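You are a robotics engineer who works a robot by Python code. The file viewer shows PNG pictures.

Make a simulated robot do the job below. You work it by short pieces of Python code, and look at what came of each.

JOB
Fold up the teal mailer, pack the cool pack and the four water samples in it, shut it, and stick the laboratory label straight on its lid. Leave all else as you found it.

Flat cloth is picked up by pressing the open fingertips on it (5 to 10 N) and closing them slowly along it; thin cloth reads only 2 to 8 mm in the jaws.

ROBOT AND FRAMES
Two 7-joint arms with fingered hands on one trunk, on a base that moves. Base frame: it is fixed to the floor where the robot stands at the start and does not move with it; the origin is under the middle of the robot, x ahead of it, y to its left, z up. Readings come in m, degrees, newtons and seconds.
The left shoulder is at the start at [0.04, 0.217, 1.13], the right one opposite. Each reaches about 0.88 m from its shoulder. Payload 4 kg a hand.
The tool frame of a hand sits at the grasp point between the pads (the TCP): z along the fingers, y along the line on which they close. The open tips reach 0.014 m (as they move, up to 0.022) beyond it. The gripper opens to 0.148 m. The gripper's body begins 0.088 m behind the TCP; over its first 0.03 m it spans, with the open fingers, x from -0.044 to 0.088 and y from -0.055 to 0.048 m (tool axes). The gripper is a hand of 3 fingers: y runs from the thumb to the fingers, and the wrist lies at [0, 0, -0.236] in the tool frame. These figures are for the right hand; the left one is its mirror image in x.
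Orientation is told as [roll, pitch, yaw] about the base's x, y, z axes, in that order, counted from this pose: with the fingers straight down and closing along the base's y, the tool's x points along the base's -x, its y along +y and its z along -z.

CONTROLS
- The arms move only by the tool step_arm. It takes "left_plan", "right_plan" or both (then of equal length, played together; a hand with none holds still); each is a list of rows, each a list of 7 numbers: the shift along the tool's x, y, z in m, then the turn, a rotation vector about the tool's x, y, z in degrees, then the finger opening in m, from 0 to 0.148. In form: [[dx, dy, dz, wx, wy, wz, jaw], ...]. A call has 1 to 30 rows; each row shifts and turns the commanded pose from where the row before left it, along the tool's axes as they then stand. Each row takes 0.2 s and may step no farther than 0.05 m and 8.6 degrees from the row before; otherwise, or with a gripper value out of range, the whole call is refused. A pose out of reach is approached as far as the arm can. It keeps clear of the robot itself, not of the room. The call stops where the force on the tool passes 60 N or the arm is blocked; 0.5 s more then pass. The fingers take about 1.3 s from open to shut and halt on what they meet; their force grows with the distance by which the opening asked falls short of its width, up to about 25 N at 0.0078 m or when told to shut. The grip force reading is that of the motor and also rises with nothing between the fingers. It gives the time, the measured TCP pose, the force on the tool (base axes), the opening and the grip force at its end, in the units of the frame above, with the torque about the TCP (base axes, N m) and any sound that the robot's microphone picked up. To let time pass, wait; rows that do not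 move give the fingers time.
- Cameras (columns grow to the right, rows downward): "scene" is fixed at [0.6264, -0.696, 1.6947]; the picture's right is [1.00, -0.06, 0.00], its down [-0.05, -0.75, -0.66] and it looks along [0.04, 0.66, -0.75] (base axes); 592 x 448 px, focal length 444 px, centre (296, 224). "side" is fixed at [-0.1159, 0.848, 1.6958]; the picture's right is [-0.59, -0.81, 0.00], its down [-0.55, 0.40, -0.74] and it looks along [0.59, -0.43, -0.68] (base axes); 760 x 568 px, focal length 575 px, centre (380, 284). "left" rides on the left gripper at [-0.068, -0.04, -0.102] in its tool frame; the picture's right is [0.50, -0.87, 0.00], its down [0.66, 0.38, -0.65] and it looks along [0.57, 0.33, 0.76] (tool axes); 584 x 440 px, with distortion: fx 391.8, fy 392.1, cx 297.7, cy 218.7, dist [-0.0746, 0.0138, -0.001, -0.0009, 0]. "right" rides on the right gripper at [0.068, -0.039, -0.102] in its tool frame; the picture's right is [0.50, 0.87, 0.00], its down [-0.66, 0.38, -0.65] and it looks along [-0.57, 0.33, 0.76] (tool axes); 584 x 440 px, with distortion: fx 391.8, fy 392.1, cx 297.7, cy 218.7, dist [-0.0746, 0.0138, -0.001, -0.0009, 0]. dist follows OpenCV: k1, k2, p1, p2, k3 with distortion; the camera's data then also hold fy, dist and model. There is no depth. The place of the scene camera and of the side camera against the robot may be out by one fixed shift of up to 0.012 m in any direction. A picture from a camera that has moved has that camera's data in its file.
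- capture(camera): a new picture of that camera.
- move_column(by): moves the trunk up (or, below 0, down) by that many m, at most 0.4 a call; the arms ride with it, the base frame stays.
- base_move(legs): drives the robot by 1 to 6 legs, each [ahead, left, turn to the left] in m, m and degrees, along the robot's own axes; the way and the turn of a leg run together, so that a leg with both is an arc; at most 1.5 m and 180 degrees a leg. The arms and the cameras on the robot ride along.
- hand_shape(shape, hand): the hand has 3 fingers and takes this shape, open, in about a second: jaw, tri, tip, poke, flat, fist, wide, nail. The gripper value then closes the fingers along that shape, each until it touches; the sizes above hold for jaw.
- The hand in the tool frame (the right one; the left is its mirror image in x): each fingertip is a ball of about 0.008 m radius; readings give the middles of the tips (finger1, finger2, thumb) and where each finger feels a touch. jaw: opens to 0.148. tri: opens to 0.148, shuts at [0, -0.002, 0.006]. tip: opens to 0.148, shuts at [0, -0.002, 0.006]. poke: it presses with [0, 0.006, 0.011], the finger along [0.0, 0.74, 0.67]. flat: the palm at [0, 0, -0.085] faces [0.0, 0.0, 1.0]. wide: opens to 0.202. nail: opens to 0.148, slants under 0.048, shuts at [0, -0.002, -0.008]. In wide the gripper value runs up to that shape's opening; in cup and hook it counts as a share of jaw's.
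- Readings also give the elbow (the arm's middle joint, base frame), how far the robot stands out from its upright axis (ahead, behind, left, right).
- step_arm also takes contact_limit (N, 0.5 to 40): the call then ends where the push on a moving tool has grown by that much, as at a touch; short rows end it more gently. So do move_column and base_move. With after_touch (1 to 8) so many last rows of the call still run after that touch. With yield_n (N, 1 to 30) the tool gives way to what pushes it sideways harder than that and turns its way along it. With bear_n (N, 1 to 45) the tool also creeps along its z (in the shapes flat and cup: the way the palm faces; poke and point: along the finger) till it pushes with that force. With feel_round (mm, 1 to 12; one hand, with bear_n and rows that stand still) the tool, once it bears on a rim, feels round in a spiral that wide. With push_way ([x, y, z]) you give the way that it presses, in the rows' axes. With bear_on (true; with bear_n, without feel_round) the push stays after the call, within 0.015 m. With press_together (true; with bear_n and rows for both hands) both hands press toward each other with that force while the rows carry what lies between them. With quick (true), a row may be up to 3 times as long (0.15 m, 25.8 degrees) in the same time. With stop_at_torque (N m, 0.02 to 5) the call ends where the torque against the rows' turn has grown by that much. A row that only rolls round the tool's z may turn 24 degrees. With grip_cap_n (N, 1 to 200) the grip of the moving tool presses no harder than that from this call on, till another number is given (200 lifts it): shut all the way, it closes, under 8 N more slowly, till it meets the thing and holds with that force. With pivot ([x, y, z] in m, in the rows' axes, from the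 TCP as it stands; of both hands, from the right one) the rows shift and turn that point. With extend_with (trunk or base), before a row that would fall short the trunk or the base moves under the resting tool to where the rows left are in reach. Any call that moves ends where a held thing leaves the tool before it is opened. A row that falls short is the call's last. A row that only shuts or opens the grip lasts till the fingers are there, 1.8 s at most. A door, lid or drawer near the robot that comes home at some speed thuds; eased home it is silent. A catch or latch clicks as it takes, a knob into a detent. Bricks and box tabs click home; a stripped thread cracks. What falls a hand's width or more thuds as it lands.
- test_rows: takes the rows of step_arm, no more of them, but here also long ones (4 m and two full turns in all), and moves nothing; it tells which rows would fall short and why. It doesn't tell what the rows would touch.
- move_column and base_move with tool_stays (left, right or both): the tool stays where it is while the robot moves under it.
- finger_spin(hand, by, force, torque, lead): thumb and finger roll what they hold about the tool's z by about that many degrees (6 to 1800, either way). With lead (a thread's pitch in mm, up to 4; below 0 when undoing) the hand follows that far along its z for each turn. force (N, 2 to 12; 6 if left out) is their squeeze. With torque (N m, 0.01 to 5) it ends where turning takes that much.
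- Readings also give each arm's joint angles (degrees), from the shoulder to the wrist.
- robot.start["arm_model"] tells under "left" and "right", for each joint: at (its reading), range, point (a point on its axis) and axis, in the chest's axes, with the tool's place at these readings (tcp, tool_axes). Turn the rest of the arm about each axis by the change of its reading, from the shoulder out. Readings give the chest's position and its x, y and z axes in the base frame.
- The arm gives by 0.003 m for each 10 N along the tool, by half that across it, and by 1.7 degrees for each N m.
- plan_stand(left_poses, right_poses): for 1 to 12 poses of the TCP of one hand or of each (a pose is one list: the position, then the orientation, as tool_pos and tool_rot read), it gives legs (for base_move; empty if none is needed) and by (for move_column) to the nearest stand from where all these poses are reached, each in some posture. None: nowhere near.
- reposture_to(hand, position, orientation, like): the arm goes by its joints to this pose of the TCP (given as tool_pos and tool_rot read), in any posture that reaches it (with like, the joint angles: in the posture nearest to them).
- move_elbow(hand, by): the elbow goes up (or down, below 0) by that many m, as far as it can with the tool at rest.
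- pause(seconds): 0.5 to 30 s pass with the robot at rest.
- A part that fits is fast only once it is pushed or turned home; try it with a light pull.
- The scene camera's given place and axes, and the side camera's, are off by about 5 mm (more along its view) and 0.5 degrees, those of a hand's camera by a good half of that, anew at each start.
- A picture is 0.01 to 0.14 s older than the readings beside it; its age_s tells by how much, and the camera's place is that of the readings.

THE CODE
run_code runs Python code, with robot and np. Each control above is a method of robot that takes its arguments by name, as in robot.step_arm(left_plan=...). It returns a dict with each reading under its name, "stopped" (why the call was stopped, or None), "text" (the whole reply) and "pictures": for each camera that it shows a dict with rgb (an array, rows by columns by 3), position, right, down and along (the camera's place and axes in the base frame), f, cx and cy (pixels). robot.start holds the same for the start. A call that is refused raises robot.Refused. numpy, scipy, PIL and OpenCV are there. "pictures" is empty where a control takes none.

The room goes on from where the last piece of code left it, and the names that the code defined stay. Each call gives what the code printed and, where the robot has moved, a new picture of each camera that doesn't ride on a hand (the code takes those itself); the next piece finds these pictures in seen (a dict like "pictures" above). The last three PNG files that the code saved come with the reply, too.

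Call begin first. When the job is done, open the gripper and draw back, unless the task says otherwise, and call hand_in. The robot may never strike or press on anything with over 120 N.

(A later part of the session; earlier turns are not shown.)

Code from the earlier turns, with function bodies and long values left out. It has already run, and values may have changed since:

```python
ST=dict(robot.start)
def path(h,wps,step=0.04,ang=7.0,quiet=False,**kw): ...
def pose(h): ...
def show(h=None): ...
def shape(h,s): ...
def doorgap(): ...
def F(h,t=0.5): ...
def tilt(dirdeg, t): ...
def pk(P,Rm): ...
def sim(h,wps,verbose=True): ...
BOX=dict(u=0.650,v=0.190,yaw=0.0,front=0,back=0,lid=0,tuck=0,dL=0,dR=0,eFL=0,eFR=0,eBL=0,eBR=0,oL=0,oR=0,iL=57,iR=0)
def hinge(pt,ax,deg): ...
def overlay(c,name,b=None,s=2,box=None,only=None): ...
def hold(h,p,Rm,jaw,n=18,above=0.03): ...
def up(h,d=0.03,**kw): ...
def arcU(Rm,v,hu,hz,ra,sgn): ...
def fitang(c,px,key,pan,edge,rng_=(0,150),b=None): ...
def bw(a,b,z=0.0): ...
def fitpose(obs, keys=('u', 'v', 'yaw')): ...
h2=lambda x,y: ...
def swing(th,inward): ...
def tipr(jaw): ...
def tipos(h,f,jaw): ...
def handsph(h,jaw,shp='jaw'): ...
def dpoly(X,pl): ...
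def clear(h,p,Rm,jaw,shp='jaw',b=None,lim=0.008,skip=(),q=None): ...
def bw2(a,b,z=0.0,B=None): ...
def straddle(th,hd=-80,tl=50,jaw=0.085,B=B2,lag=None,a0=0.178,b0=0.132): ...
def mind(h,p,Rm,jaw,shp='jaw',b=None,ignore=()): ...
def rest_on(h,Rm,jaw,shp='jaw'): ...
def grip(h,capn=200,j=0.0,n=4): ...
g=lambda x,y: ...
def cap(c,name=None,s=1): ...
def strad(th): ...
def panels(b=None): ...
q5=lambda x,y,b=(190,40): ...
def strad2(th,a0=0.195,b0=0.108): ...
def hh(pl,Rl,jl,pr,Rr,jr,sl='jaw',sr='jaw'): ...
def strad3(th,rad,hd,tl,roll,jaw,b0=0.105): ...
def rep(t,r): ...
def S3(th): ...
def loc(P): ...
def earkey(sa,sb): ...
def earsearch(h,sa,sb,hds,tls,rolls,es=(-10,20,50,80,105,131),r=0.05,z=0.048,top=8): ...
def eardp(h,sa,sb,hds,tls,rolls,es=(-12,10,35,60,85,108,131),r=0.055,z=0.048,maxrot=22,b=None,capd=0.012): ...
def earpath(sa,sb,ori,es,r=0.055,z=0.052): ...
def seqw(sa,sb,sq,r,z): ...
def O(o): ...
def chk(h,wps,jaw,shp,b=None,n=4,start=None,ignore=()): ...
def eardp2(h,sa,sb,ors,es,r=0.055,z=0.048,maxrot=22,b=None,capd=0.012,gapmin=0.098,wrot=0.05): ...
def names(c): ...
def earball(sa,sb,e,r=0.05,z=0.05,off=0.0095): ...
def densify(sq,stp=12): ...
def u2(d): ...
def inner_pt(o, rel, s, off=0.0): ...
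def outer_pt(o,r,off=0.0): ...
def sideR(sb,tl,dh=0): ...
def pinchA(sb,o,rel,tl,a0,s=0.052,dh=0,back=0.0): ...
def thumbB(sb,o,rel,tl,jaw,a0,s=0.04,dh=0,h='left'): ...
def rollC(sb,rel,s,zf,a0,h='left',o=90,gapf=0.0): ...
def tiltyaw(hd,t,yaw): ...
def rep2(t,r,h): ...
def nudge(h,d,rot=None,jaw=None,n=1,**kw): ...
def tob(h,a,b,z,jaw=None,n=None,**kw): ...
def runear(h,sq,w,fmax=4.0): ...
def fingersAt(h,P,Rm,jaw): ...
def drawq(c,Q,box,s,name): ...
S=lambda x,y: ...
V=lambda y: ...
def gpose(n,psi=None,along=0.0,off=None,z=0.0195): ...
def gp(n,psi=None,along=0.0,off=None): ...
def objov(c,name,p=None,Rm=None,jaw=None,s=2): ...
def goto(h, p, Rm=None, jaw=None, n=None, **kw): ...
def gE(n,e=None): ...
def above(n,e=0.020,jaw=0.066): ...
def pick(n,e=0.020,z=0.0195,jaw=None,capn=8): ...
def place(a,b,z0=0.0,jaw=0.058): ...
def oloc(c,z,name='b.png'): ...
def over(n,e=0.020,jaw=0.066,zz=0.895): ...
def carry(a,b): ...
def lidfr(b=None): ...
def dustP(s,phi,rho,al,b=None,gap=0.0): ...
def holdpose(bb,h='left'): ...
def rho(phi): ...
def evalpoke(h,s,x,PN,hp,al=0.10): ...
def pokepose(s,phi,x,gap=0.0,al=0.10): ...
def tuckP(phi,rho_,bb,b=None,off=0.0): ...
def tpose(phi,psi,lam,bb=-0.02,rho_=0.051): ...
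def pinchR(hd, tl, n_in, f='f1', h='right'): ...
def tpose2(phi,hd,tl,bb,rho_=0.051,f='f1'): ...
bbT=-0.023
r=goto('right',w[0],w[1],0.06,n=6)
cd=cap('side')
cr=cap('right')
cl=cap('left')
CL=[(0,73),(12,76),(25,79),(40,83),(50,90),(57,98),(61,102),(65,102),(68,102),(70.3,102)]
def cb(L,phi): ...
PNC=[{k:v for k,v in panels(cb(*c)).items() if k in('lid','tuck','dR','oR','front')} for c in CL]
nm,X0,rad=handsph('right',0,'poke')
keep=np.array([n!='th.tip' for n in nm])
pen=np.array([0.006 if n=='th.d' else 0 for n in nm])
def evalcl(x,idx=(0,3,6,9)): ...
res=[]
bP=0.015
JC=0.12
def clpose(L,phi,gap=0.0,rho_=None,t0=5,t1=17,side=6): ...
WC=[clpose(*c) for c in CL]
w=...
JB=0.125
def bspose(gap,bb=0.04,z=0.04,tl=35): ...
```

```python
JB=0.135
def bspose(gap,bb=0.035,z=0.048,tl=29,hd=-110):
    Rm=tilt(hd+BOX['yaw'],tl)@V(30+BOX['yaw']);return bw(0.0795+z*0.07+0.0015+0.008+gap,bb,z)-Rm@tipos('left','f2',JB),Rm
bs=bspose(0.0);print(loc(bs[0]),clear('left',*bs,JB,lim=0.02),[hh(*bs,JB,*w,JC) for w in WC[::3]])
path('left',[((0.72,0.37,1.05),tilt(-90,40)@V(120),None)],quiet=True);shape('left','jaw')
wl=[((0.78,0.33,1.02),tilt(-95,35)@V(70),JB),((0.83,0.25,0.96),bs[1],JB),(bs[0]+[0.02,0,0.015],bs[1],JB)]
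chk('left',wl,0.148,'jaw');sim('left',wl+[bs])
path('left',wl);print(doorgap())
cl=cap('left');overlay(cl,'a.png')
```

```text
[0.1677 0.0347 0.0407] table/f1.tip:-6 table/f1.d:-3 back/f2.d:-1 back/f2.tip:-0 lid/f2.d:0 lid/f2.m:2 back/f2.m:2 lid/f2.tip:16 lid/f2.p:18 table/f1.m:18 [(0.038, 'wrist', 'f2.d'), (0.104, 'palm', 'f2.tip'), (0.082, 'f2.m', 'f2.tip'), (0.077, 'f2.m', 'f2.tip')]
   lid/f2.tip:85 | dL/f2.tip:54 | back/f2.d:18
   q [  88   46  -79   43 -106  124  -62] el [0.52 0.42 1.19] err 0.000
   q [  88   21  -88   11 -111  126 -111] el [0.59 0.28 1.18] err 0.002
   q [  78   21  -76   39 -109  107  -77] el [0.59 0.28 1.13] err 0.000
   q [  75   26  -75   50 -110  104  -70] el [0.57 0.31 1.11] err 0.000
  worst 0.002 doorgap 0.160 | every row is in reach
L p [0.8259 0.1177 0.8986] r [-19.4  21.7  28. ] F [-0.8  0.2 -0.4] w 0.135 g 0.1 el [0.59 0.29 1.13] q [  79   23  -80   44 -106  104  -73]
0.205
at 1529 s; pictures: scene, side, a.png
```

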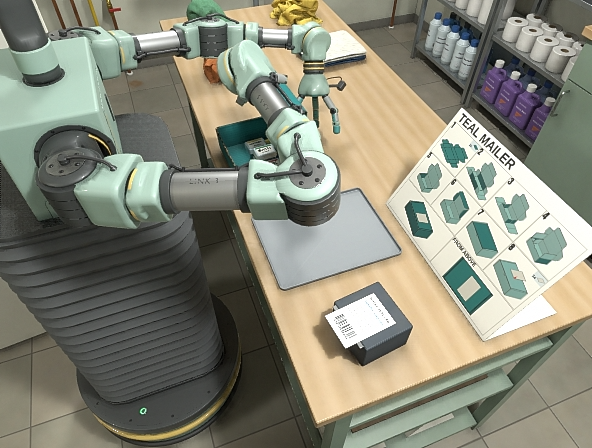

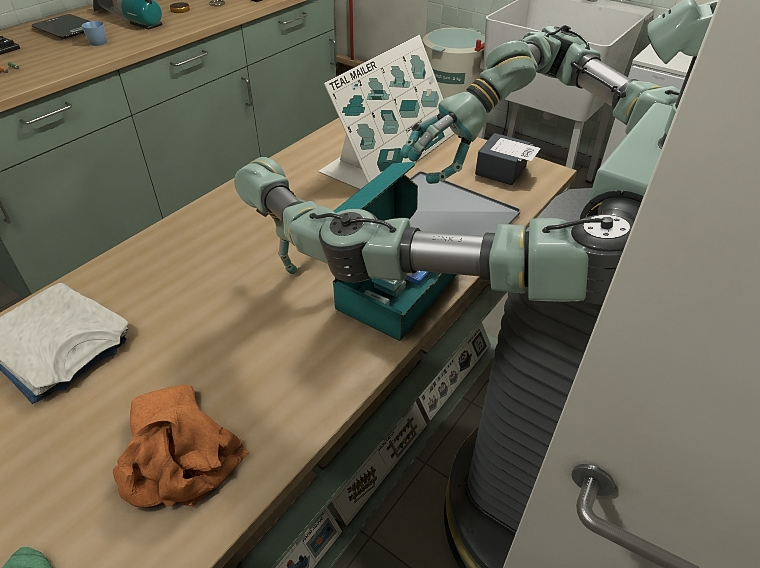

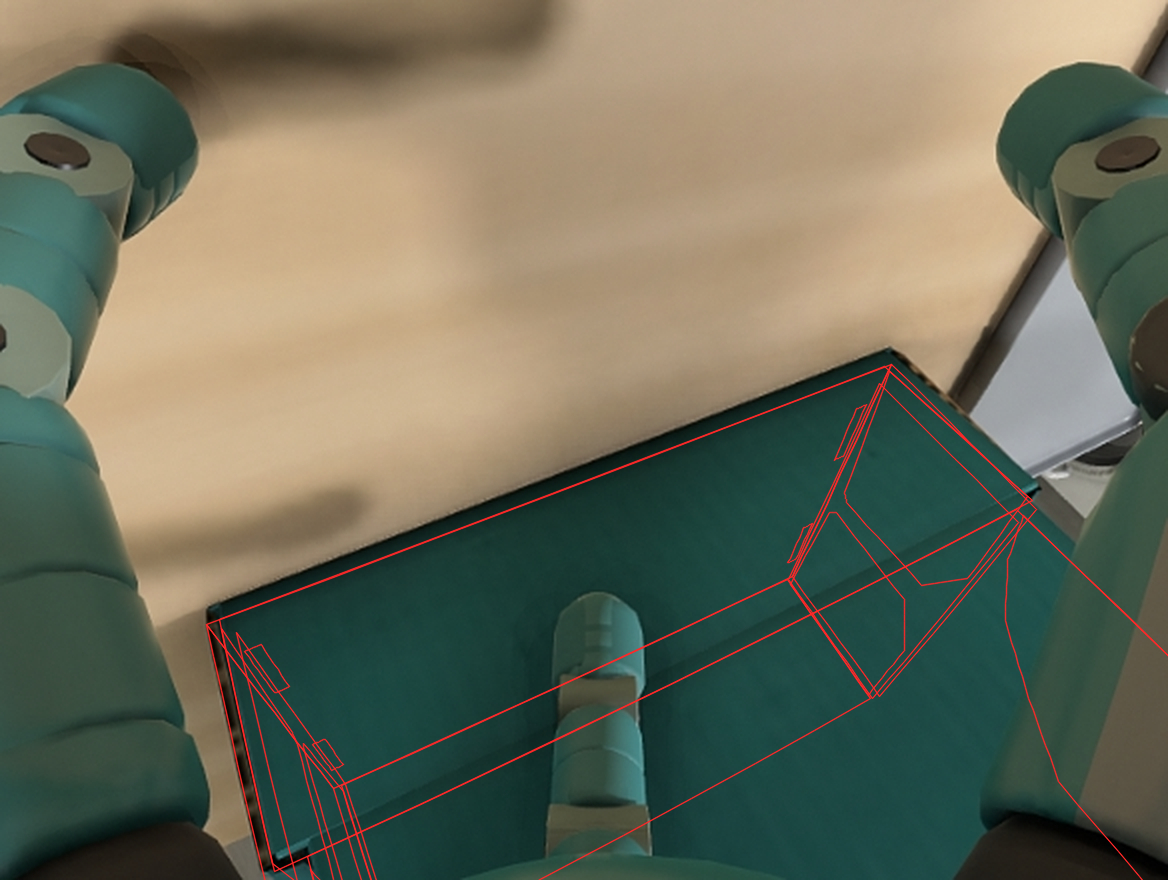

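```python
JB=0.128
for tl,hd in((22,-112),(24,-110),(20,-115)):
    bs=bspose(0.0,z=0.05,tl=tl,hd=hd);print(tl,hd,clear('left',*bs,JB,lim=0.012),[hh(*bs,JB,*w,JC)[0] for w in WC[:3]])
BS=lambda g:bspose(g,z=0.05,tl=23,hd=-111)
goto('left',*BS(0.012),JB);goto('left',*BS(0.006));show('left')
for g in(0.004,0.003,0.002,0.001,0.0,-0.001):
    r=goto('left',*BS(g),n=1);t=r.get('left_touch');pl,Rl=pose('left')
    print(g,t,loc(pl+Rl@np.array(r['left_fingertips'][1])),F('left').round(1))
    if t: break
show('left')
```

```text
22 -112 back/f2.d:-2 lid/f2.d:-2 lid/f2.m:-0 back/f2.tip:-0 back/f2.m:1 table/f1.tip:8 table/f1.d:11 [0.013, 0.045, 0.076]
24 -110 back/f2.d:-2 lid/f2.d:-2 lid/f2.m:-0 back/f2.tip:-0 back/f2.m:1 table/f1.tip:6 table/f1.d:9 [0.018, 0.048, 0.078]
20 -115 back/f2.d:-2 lid/f2.d:-2 lid/f2.m:-0 back/f2.tip:-0 back/f2.m:1 table/f1.tip:10 [0.009, 0.043, 0.075]
L p [0.8088 0.1191 0.8885] r [-14.3  17.7  29.1] F [ 0.9 -0.6 -0.2] w 0.1254 g 0.0 el [0.58 0.31 1.13] q [  79   26  -81   55 -110  102  -63]
0.004 None [0.0972 0.0358 0.0504] [-0.4 -0.3 -0.8]
0.003 None [0.0959 0.0356 0.0512] [ 0.8 -0.6  0.9]
0.002 [None, [0.0718, 0.0408, -0.0144], None] [0.0945 0.0346 0.0498] [1.9 0.6 0.7]
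L p [0.8043 0.1182 0.8885] r [-14.6  17.6  28.9] F [1.9 0.6 0.7] w 0.1265 g 0.1 el [0.58 0.31 1.13] q [  78   27  -81   58 -110  101  -62]
at 1535 s; pictures: scene, side
```

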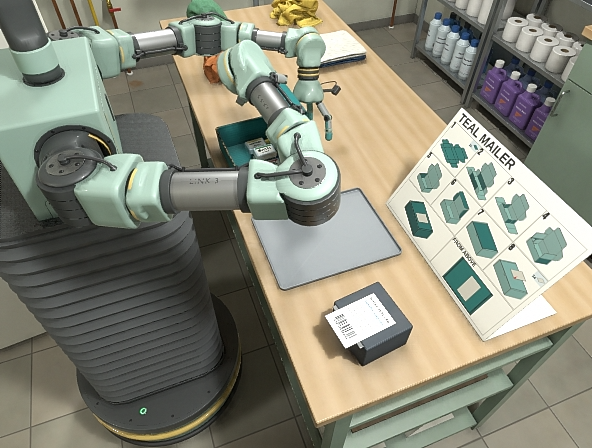

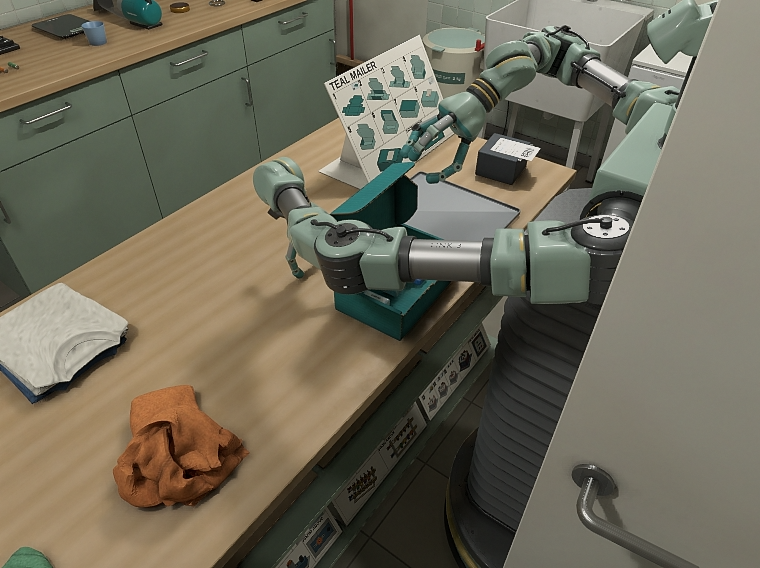

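```python
def jc(L): return 0.08+0.04*min(1,L/25)
DU=[0.0]
def cb(L,phi): 
    f=min(1,L/40);back=86+f*3.5
    return dict(back=back,lid=L+90-back,tuck=phi,u=BOX['u']+DU[0]*f)
DU[0]=0.003
def clpose(L,phi,gap=0.0,rho_=None,t0=5,t1=17,side=6):
    t=min(1,max(0,(L+phi-73)/94));Rm=tilt(BOX['yaw'],t0+(t1-t0)*t)@tilt(90+BOX['yaw'],side)@V(30+BOX['yaw'])
    P,no=tuckP(phi,rho_ or 0.055-0.0115*t,bP,cb(L,phi),off=0.0095+gap);return P-Rm@tipos('right','f1',jc(L)),Rm,jc(L)
w0=clpose(-3,72,gap=0.015)
p,Rm=pose('right')
wr=[(p+[0,-0.01,0.04],Rm,0.08),(w0[0]+[-0.02,-0.03,0.04],w0[1],0.08),w0]
chk('right',wr,0.06,'jaw');sim('right',wr,False);print(hh(*pose('left'),JB,*w0))
path('right',wr);goto('right',*w0)
cr=cap('right');overlay(cr,'a.png')
```

```text
tuck/th.tip:43 | tuck/f1.tip:48 | tuck/f1.tip:14
  worst 0.000 doorgap 9.000 | every row is in reach
(0.042, 'wrist', 'f2.d')
R p [0.7347 0.099  1.1199] r [ 2.8 -7.5 31.8] F [1.3 0.4 0. ] w 0.0747 g 0.1 el [ 0.57 -0.17  1.32] q [ 112   -9  -95   58 -102  104   92]
at 1539 s; pictures: scene, side, a.png
```

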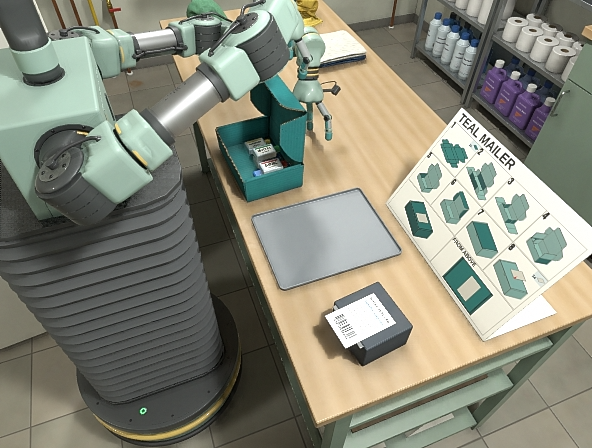

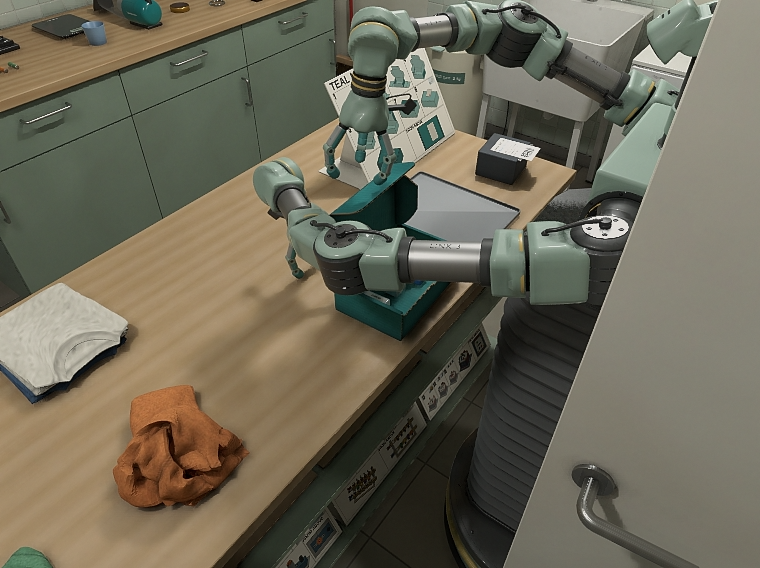

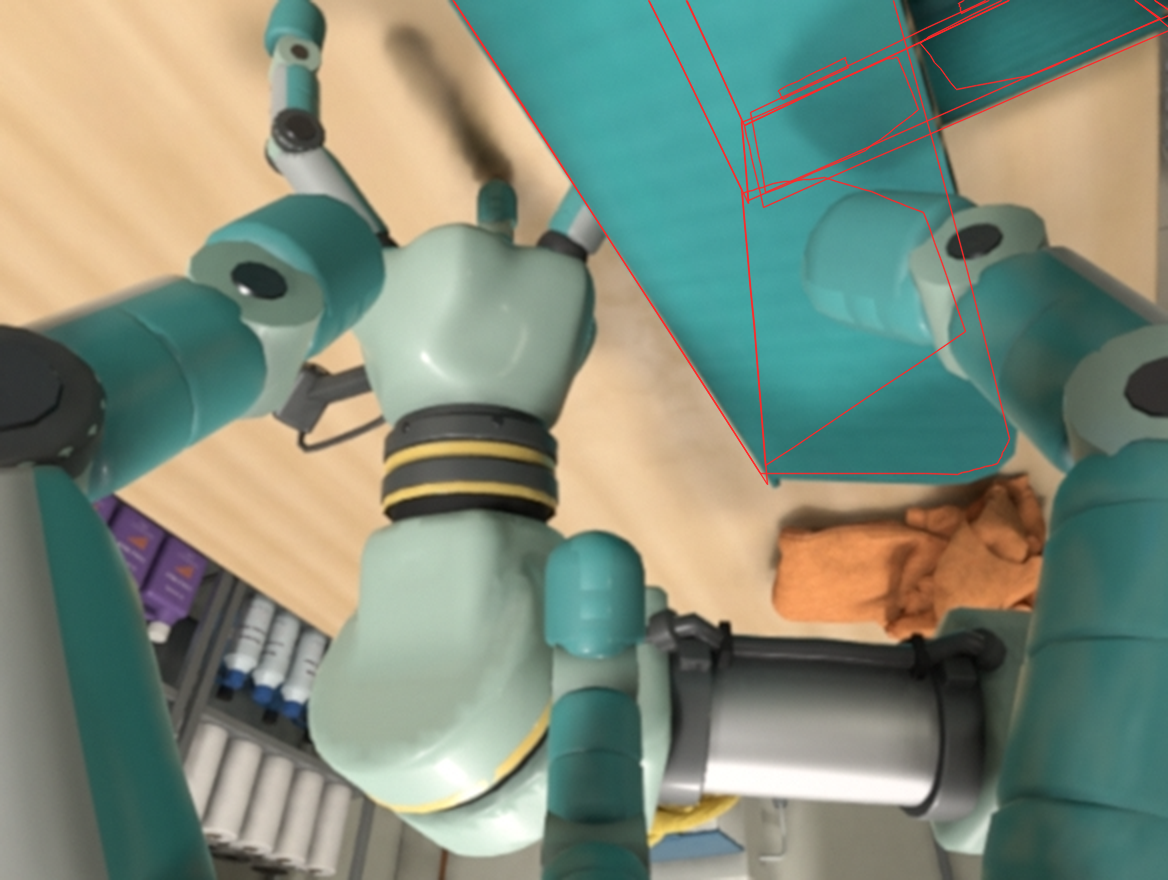

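```python
def step(c,n=4,**kw):
    r=goto('right',*clpose(*c,**kw),n=n);t=r.get('right_touch')
    print(c,'R',F('right').round(1),'L',F('left').round(1),t,bool(r.get('left_touch')));return r
for c in[(-3,72),(-1,75),(6,77),(13,78),(20,79),(27,80),(34,81),(40,83)]:
    r=step(c)
    if np.linalg.norm(F('right'))>10 or r['stopped']: break
cr=cap('right');overlay(cr,'a.png',b=cb(*c));cs=cap('scene');overlay(cs,'b.png',b=cb(*c),s=6,box=(190,60,350,220));cd=cap('side');overlay(cd,'c.png',b=cb(*c),s=5,box=(310,170,490,350))
```

```text
(-3, 72) R [ 0.1 -1.   0.1] L [ 0.8  0.4 -0.4] [[0.0416, 0.0197, 0.0146], None, None] True
(-1, 75) R [0.3 0.3 0.3] L [ 0.5 -0.2  0.7] [[0.0445, 0.0203, 0.0152], None, None] False
(6, 77) R [0.2 0.4 1.8] L [-1.2 -0.6 -0.1] [[0.0515, 0.0238, 0.0153], None, None] False
(13, 78) R [-0.2 -0.7  1.7] L [-0.2 -0.4  1.6] [[0.0562, 0.0248, 0.015], None, None] False
(20, 79) R [ 0.7 -1.3  0.7] L [ 0.2  1.  -0.3] [None, None, [0.0059, -0.0615, 0.0047]] False
(27, 80) R [ 1.6 -1.2  0.5] L [-0.  -0.1  0.4] [None, None, [0.0058, -0.0653, 0.0024]] False
(34, 81) R [ 1.  -0.9  1.4] L [ 0.2 -0.1 -0.4] [None, None, [0.0061, -0.064, 0.0065]] False
(40, 83) R [ 1.8 -0.2  2.2] L [-0.3  0.4  0.1] [None, None, [0.0058, -0.0644, 0.0069]] False
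at 1564 s; pictures: scene, side, a.png, b.png, c.png
```

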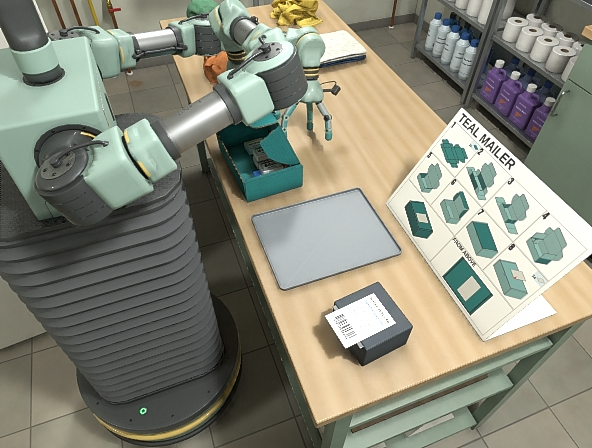

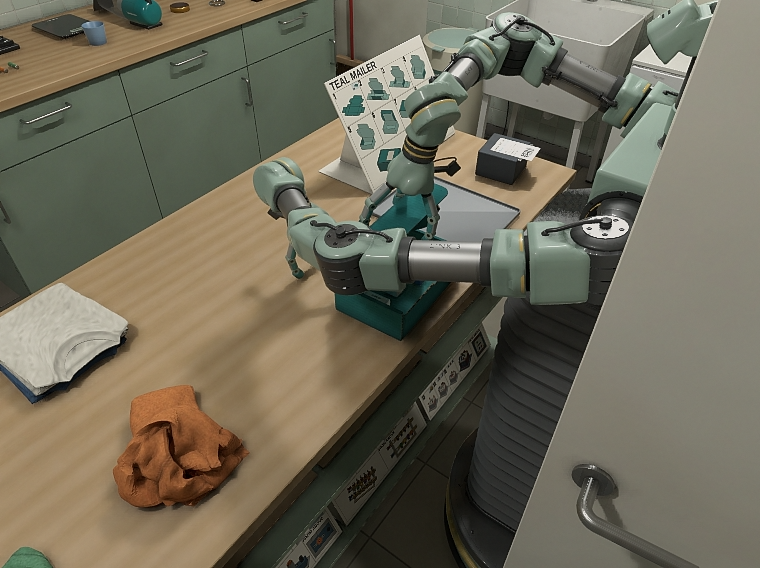

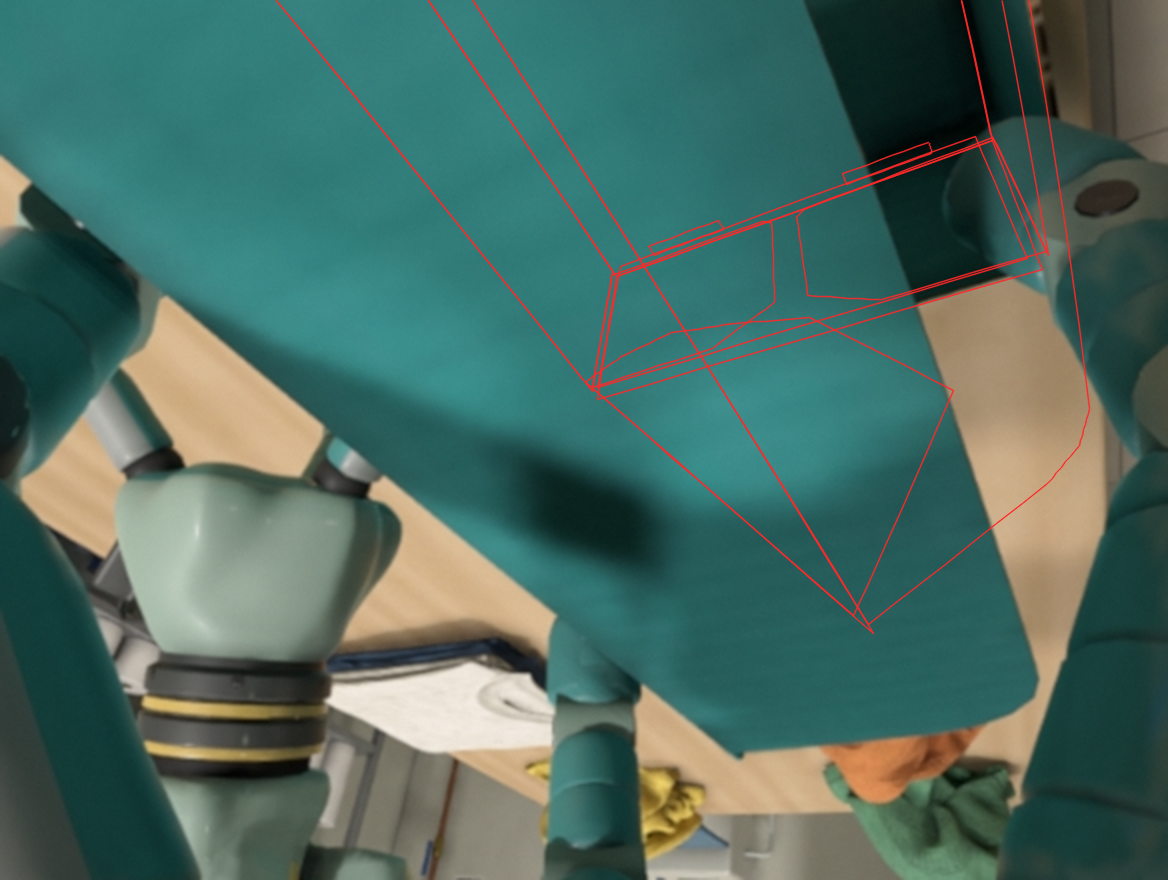

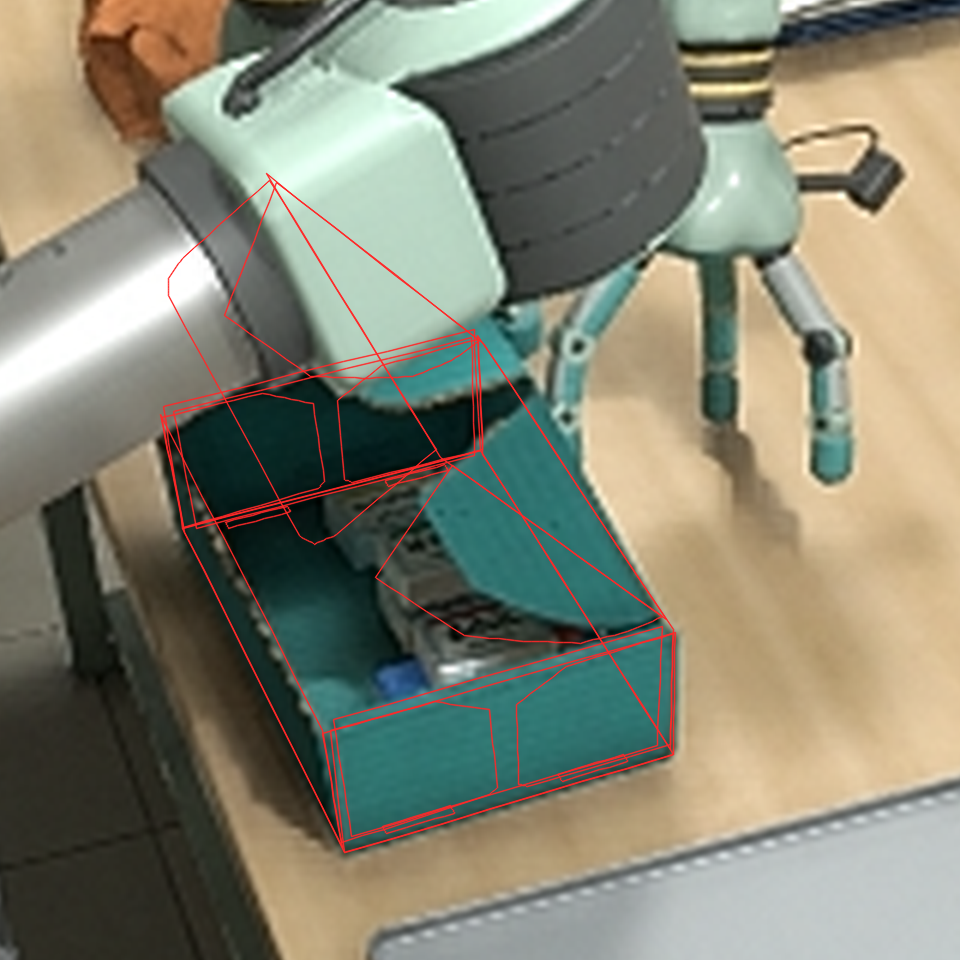

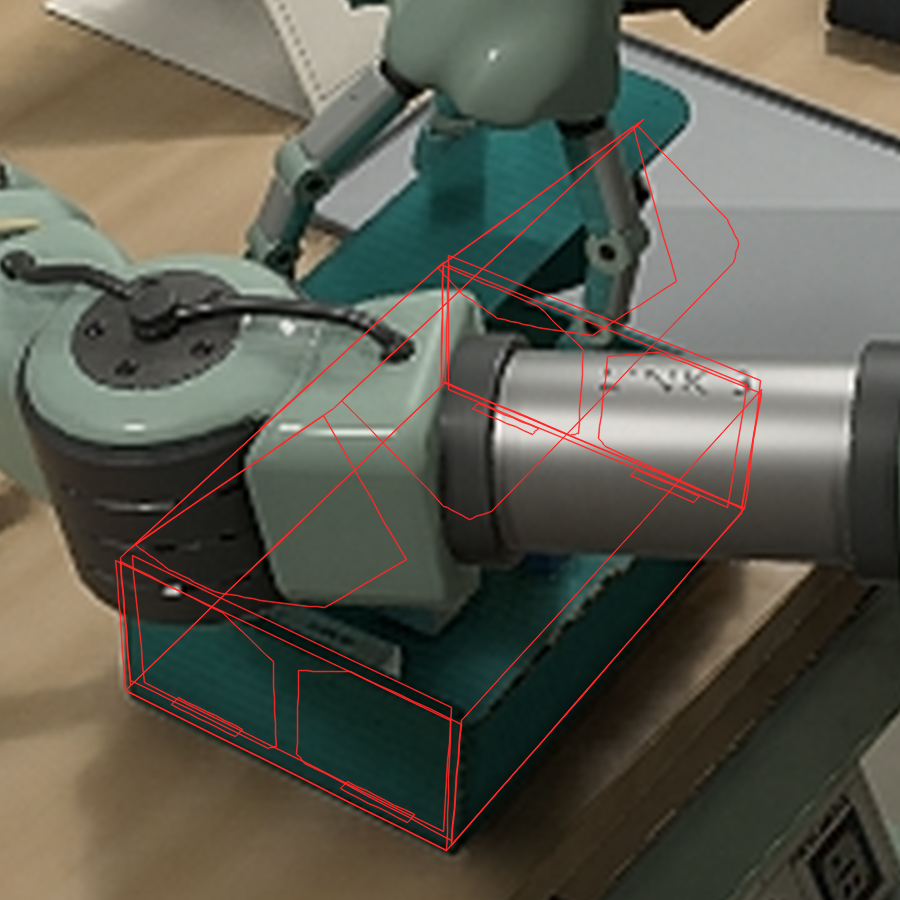

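```python
DU[0]=0.0
p,Rm=pose('right');tp=[p+Rm@np.array(t) for t in ST['right_fingertips']]
for L in(18,20,22,24,26):
    o,el,e2,ni=lidfr(cb(L,72));print(L,[np.round([(t-o)@el,(t-o)@ni],4) for t in tp])
def ridepose(L,s,tau,jaw,side=0,bb=None):
    o,el,e2,ni=lidfr(cb(L,72));Rm=tilt(BOX['yaw'],tau)@tilt(90+BOX['yaw'],side)@V(30+BOX['yaw'])
    m=0.5*(tipos('right','th',jaw)+tipos('right','f2',jaw));p=o+el*s+e2*(bP if bb is None else bb)-ni*0.0095-Rm@m
    d=max((p+Rm@tipos('right',f,jaw)-o)@ni for f in('th','f2'));return p-ni*(d+0.0095),Rm,jaw
def f1loc(L,w):
    o,el,e2,ni=lidfr(cb(L,72));t=w[0]+w[1]@tipos('right','f1',w[2]);return np.round([(t-o)@el,(t-o)@ni],4)
RD=[(24,0.12,9,0.14,3),(32,0.118,6,0.14),(40,0.116,3,0.14),(47,0.112,0,0.14),(52,0.106,-3,0.13),(55,0.098,-3,0.12)]
WR_=[ridepose(*x) for x in RD]
for x,w in zip(RD,WR_): print(x,f1loc(x[0],w),clear('right',*w,b=cb(x[0],73),lim=0.008),hh(*pose('left'),JB,*w)[0])
sim('right',WR_[::2]+WR_[-1:])
```

```text
18 [array([0.1389, 0.1039]), array([0.1337, 0.0034]), array([0.1211, 0.0045])]
20 [array([0.1424, 0.0988]), array([ 0.1337, -0.0015]), array([0.1211, 0.    ])]
22 [array([0.1457, 0.0936]), array([ 0.1334, -0.0064]), array([ 0.1209, -0.0044])]
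24 [array([0.1488, 0.0882]), array([ 0.133 , -0.0112]), array([ 0.1206, -0.0088])]
26 [array([0.1516, 0.0828]), array([ 0.1325, -0.016 ]), array([ 0.1201, -0.0132])]
(24, 0.12, 9, 0.14, 3) [0.1503 0.1026] lid/th.d:-0 lid/th.tip:0 lid/f2.d:2 lid/f2.tip:2 lid/th.m:5 tuck/th.m:6 lid/f2.m:7 tuck/f2.m:7 0.086
(32, 0.118, 6, 0.14) [0.1693 0.0957] lid/f2.tip:-0 lid/th.tip:0 lid/f2.d:1 lid/th.d:1 0.096
(40, 0.116, 3, 0.14) [0.1864 0.0839] lid/f2.tip:0 lid/th.tip:0 lid/f2.d:2 lid/th.d:2 0.1
(47, 0.112, 0, 0.14) [0.1976 0.0703] lid/f2.tip:-0 lid/th.tip:0 lid/f2.d:2 lid/th.d:2 0.1
(52, 0.106, -3, 0.13) [0.1957 0.0533] lid/f2.tip:0 lid/th.tip:0 lid/f2.d:3 lid/th.d:3 0.097
(55, 0.098, -3, 0.12) [0.1845 0.0446] lid/f2.tip:0 lid/th.tip:0 lid/f2.d:3 lid/th.d:3 tuck/f1.tip:7 0.09
   q [ 107   -5  -96   90 -112   96  124] el [ 0.59 -0.2   1.29] err 0.000
   q [ 105   -7  -97   90 -108   99  123] el [ 0.59 -0.18  1.28] err 0.000
   q [ 102   -7  -97   86 -105   99  119] el [ 0.6  -0.18  1.26] err 0.000
   q [ 101   -7  -98   85 -106   99  119] el [ 0.6  -0.18  1.25] err 0.000
  worst 0.000 doorgap 9.000 | every row is in reach
at 1564 s; pictures: scene, side
```

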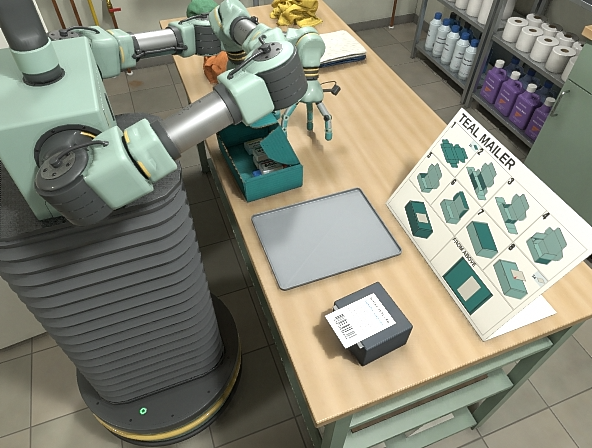

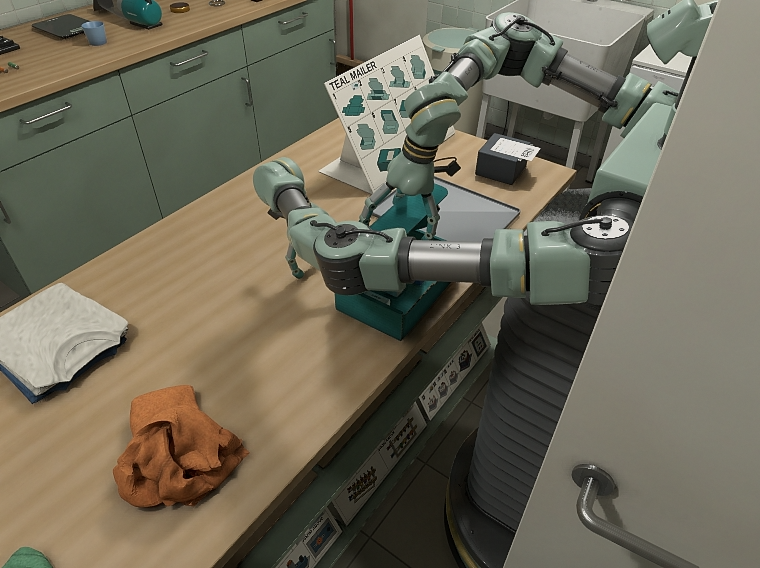

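```python
def rstep(x,n=4):
    r=goto('right',*ridepose(*x),n=n);t=r.get('right_touch')
    print(x,'R',F('right').round(1),'L',F('left').round(1),t,bool(r.get('left_touch')));return r
for x in[(27,0.12,8,0.135,3),(32,0.118,6,0.14),(37,0.117,4,0.14),(42,0.115,2,0.14),(47,0.112,0,0.14)]:
    r=rstep(x)
    if np.linalg.norm(F('right'))>7 or r['stopped']: break
c=(x[0],73)
cr=cap('right');overlay(cr,'a.png',b=cb(*c));cs=cap('scene');overlay(cs,'b.png',b=cb(*c),s=6,box=(190,60,350,220));cd=cap('side');overlay(cd,'c.png',b=cb(*c),s=5,box=(310,170,490,350))
```

```text
(27, 0.12, 8, 0.135, 3) R [1.8 1.6 0.3] L [-0.1  0.4  1. ] [None, [-0.0517, 0.0359, 0.0109], [0.0063, -0.0676, 0.0104]] False
(32, 0.118, 6, 0.14) R [ 1.4 -0.5  1.8] L [-0.8  0.2 -0.4] [None, [-0.0631, 0.0421, 0.0083], [0.0057, -0.0747, 0.0078]] False
(37, 0.117, 4, 0.14) R [0.9 0.6 1.5] L [0.1 0.2 0.3] [None, [-0.0626, 0.0419, 0.0091], None] False
(42, 0.115, 2, 0.14) R [1.4 0.7 1.2] L [ 0.3 -0.6 -0.1] [None, [-0.0628, 0.0424, 0.0095], None] False
(47, 0.112, 0, 0.14) R [ 0.9 -0.4  2.1] L [-1.1  0.2  0.5] [None, [-0.0626, 0.0408, 0.0109], [0.0055, -0.0749, 0.0109]] False
at 1579 s; pictures: scene, side, a.png, b.png, c.png
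```

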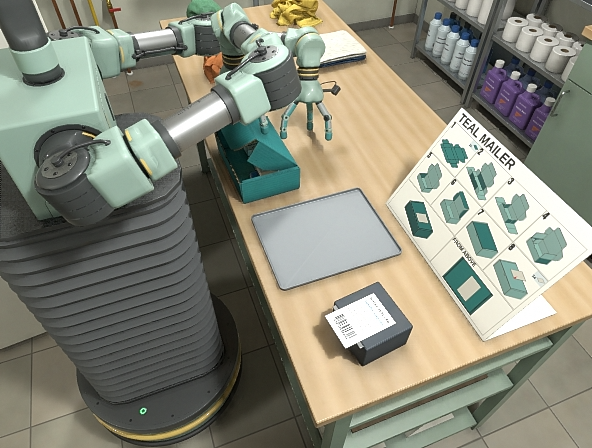

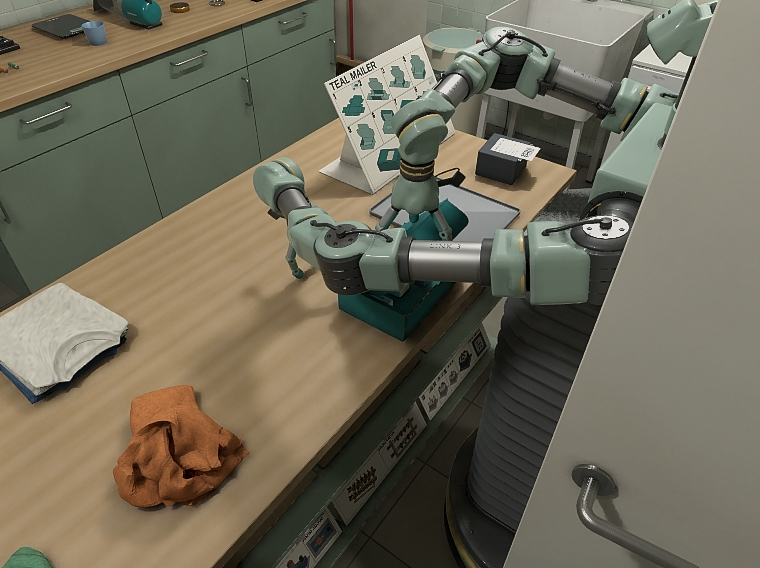

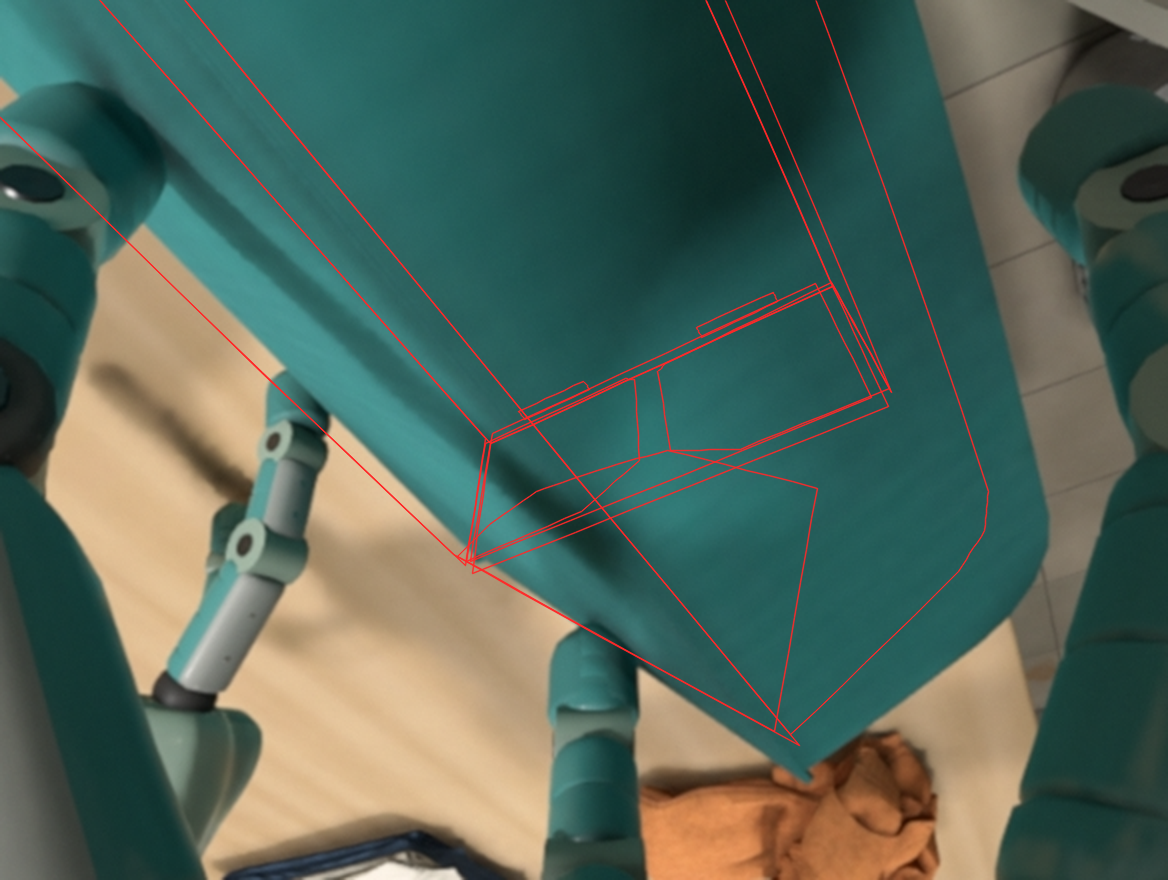

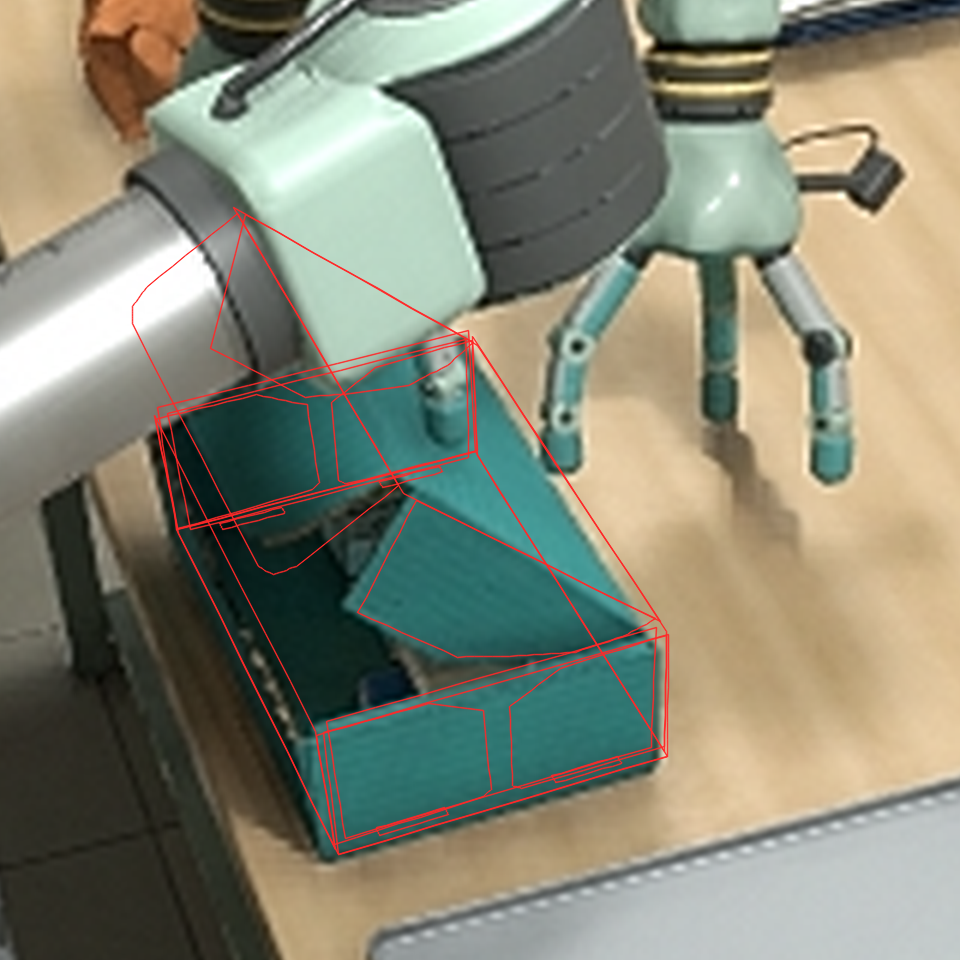

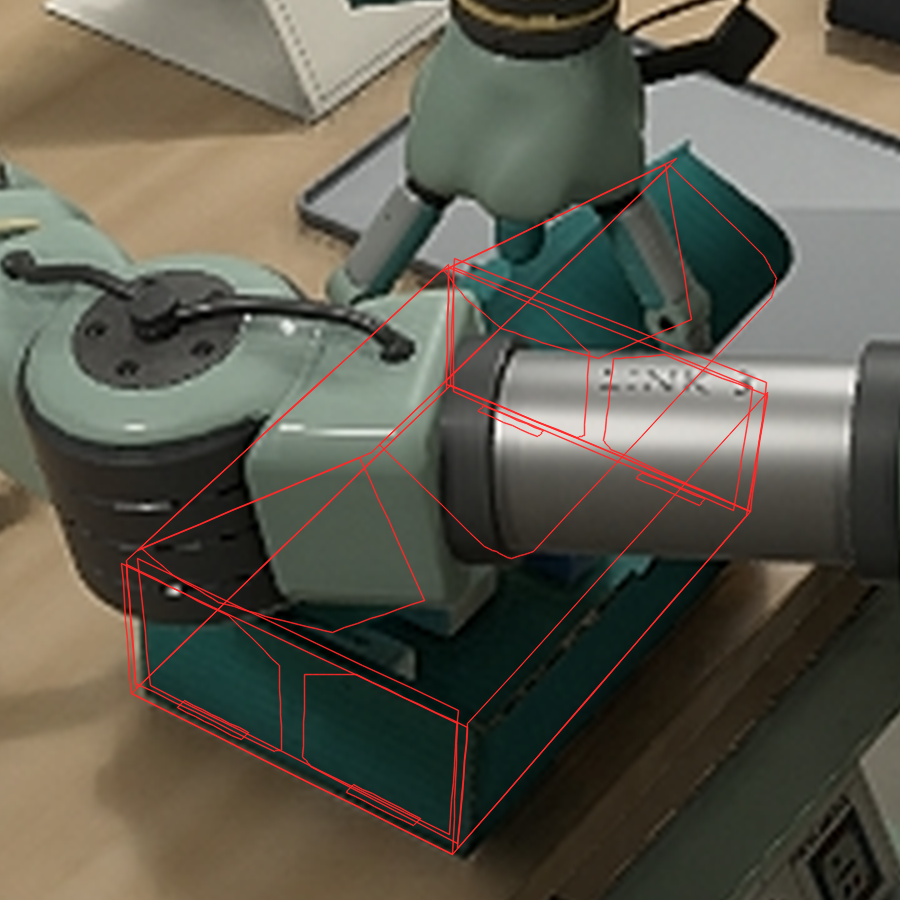

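```python
for g in(-0.002,-0.005,-0.007,-0.008,-0.009,-0.010,-0.011,-0.012,-0.013,-0.014):
    r=goto('left',*BS(g),n=1);t=r.get('left_touch');pl,Rl=pose('left')
    print(g,t,loc(pl+Rl@np.array(r['left_fingertips'][1])),F('left').round(1))
    if t: break
cl=cap('left');overlay(cl,'a.png',b={**cb(45,70),'u':0.633})
cr=cap('right');overlay(cr,'b.png',b={**cb(45,70),'u':0.633});cs=cap('scene');overlay(cs,'c.png',b={**cb(45,70),'u':0.633},s=6,box=(190,60,350,220))
```

```text
-0.002 None [0.0908 0.0344 0.0494] [-0.4 -0.1  0.1]
-0.005 None [0.0869 0.0357 0.0498] [0.3 0.3 0. ]
-0.007 None [0.0853 0.0328 0.0502] [1.1 0.6 0.4]
-0.008 None [0.0834 0.0341 0.0493] [1.3 0.1 0.8]
-0.009 None [0.084  0.0362 0.0487] [ 0.8 -0.7  0.1]
-0.01 None [0.0836 0.0347 0.0519] [-0.5 -0.5  0. ]
-0.011 [None, [0.0718, 0.0419, -0.0159], None] [0.0799 0.0346 0.0489] [ 1.1 -0.   0.9]
at 1589 s; pictures: scene, side, a.png, b.png, c.png
```

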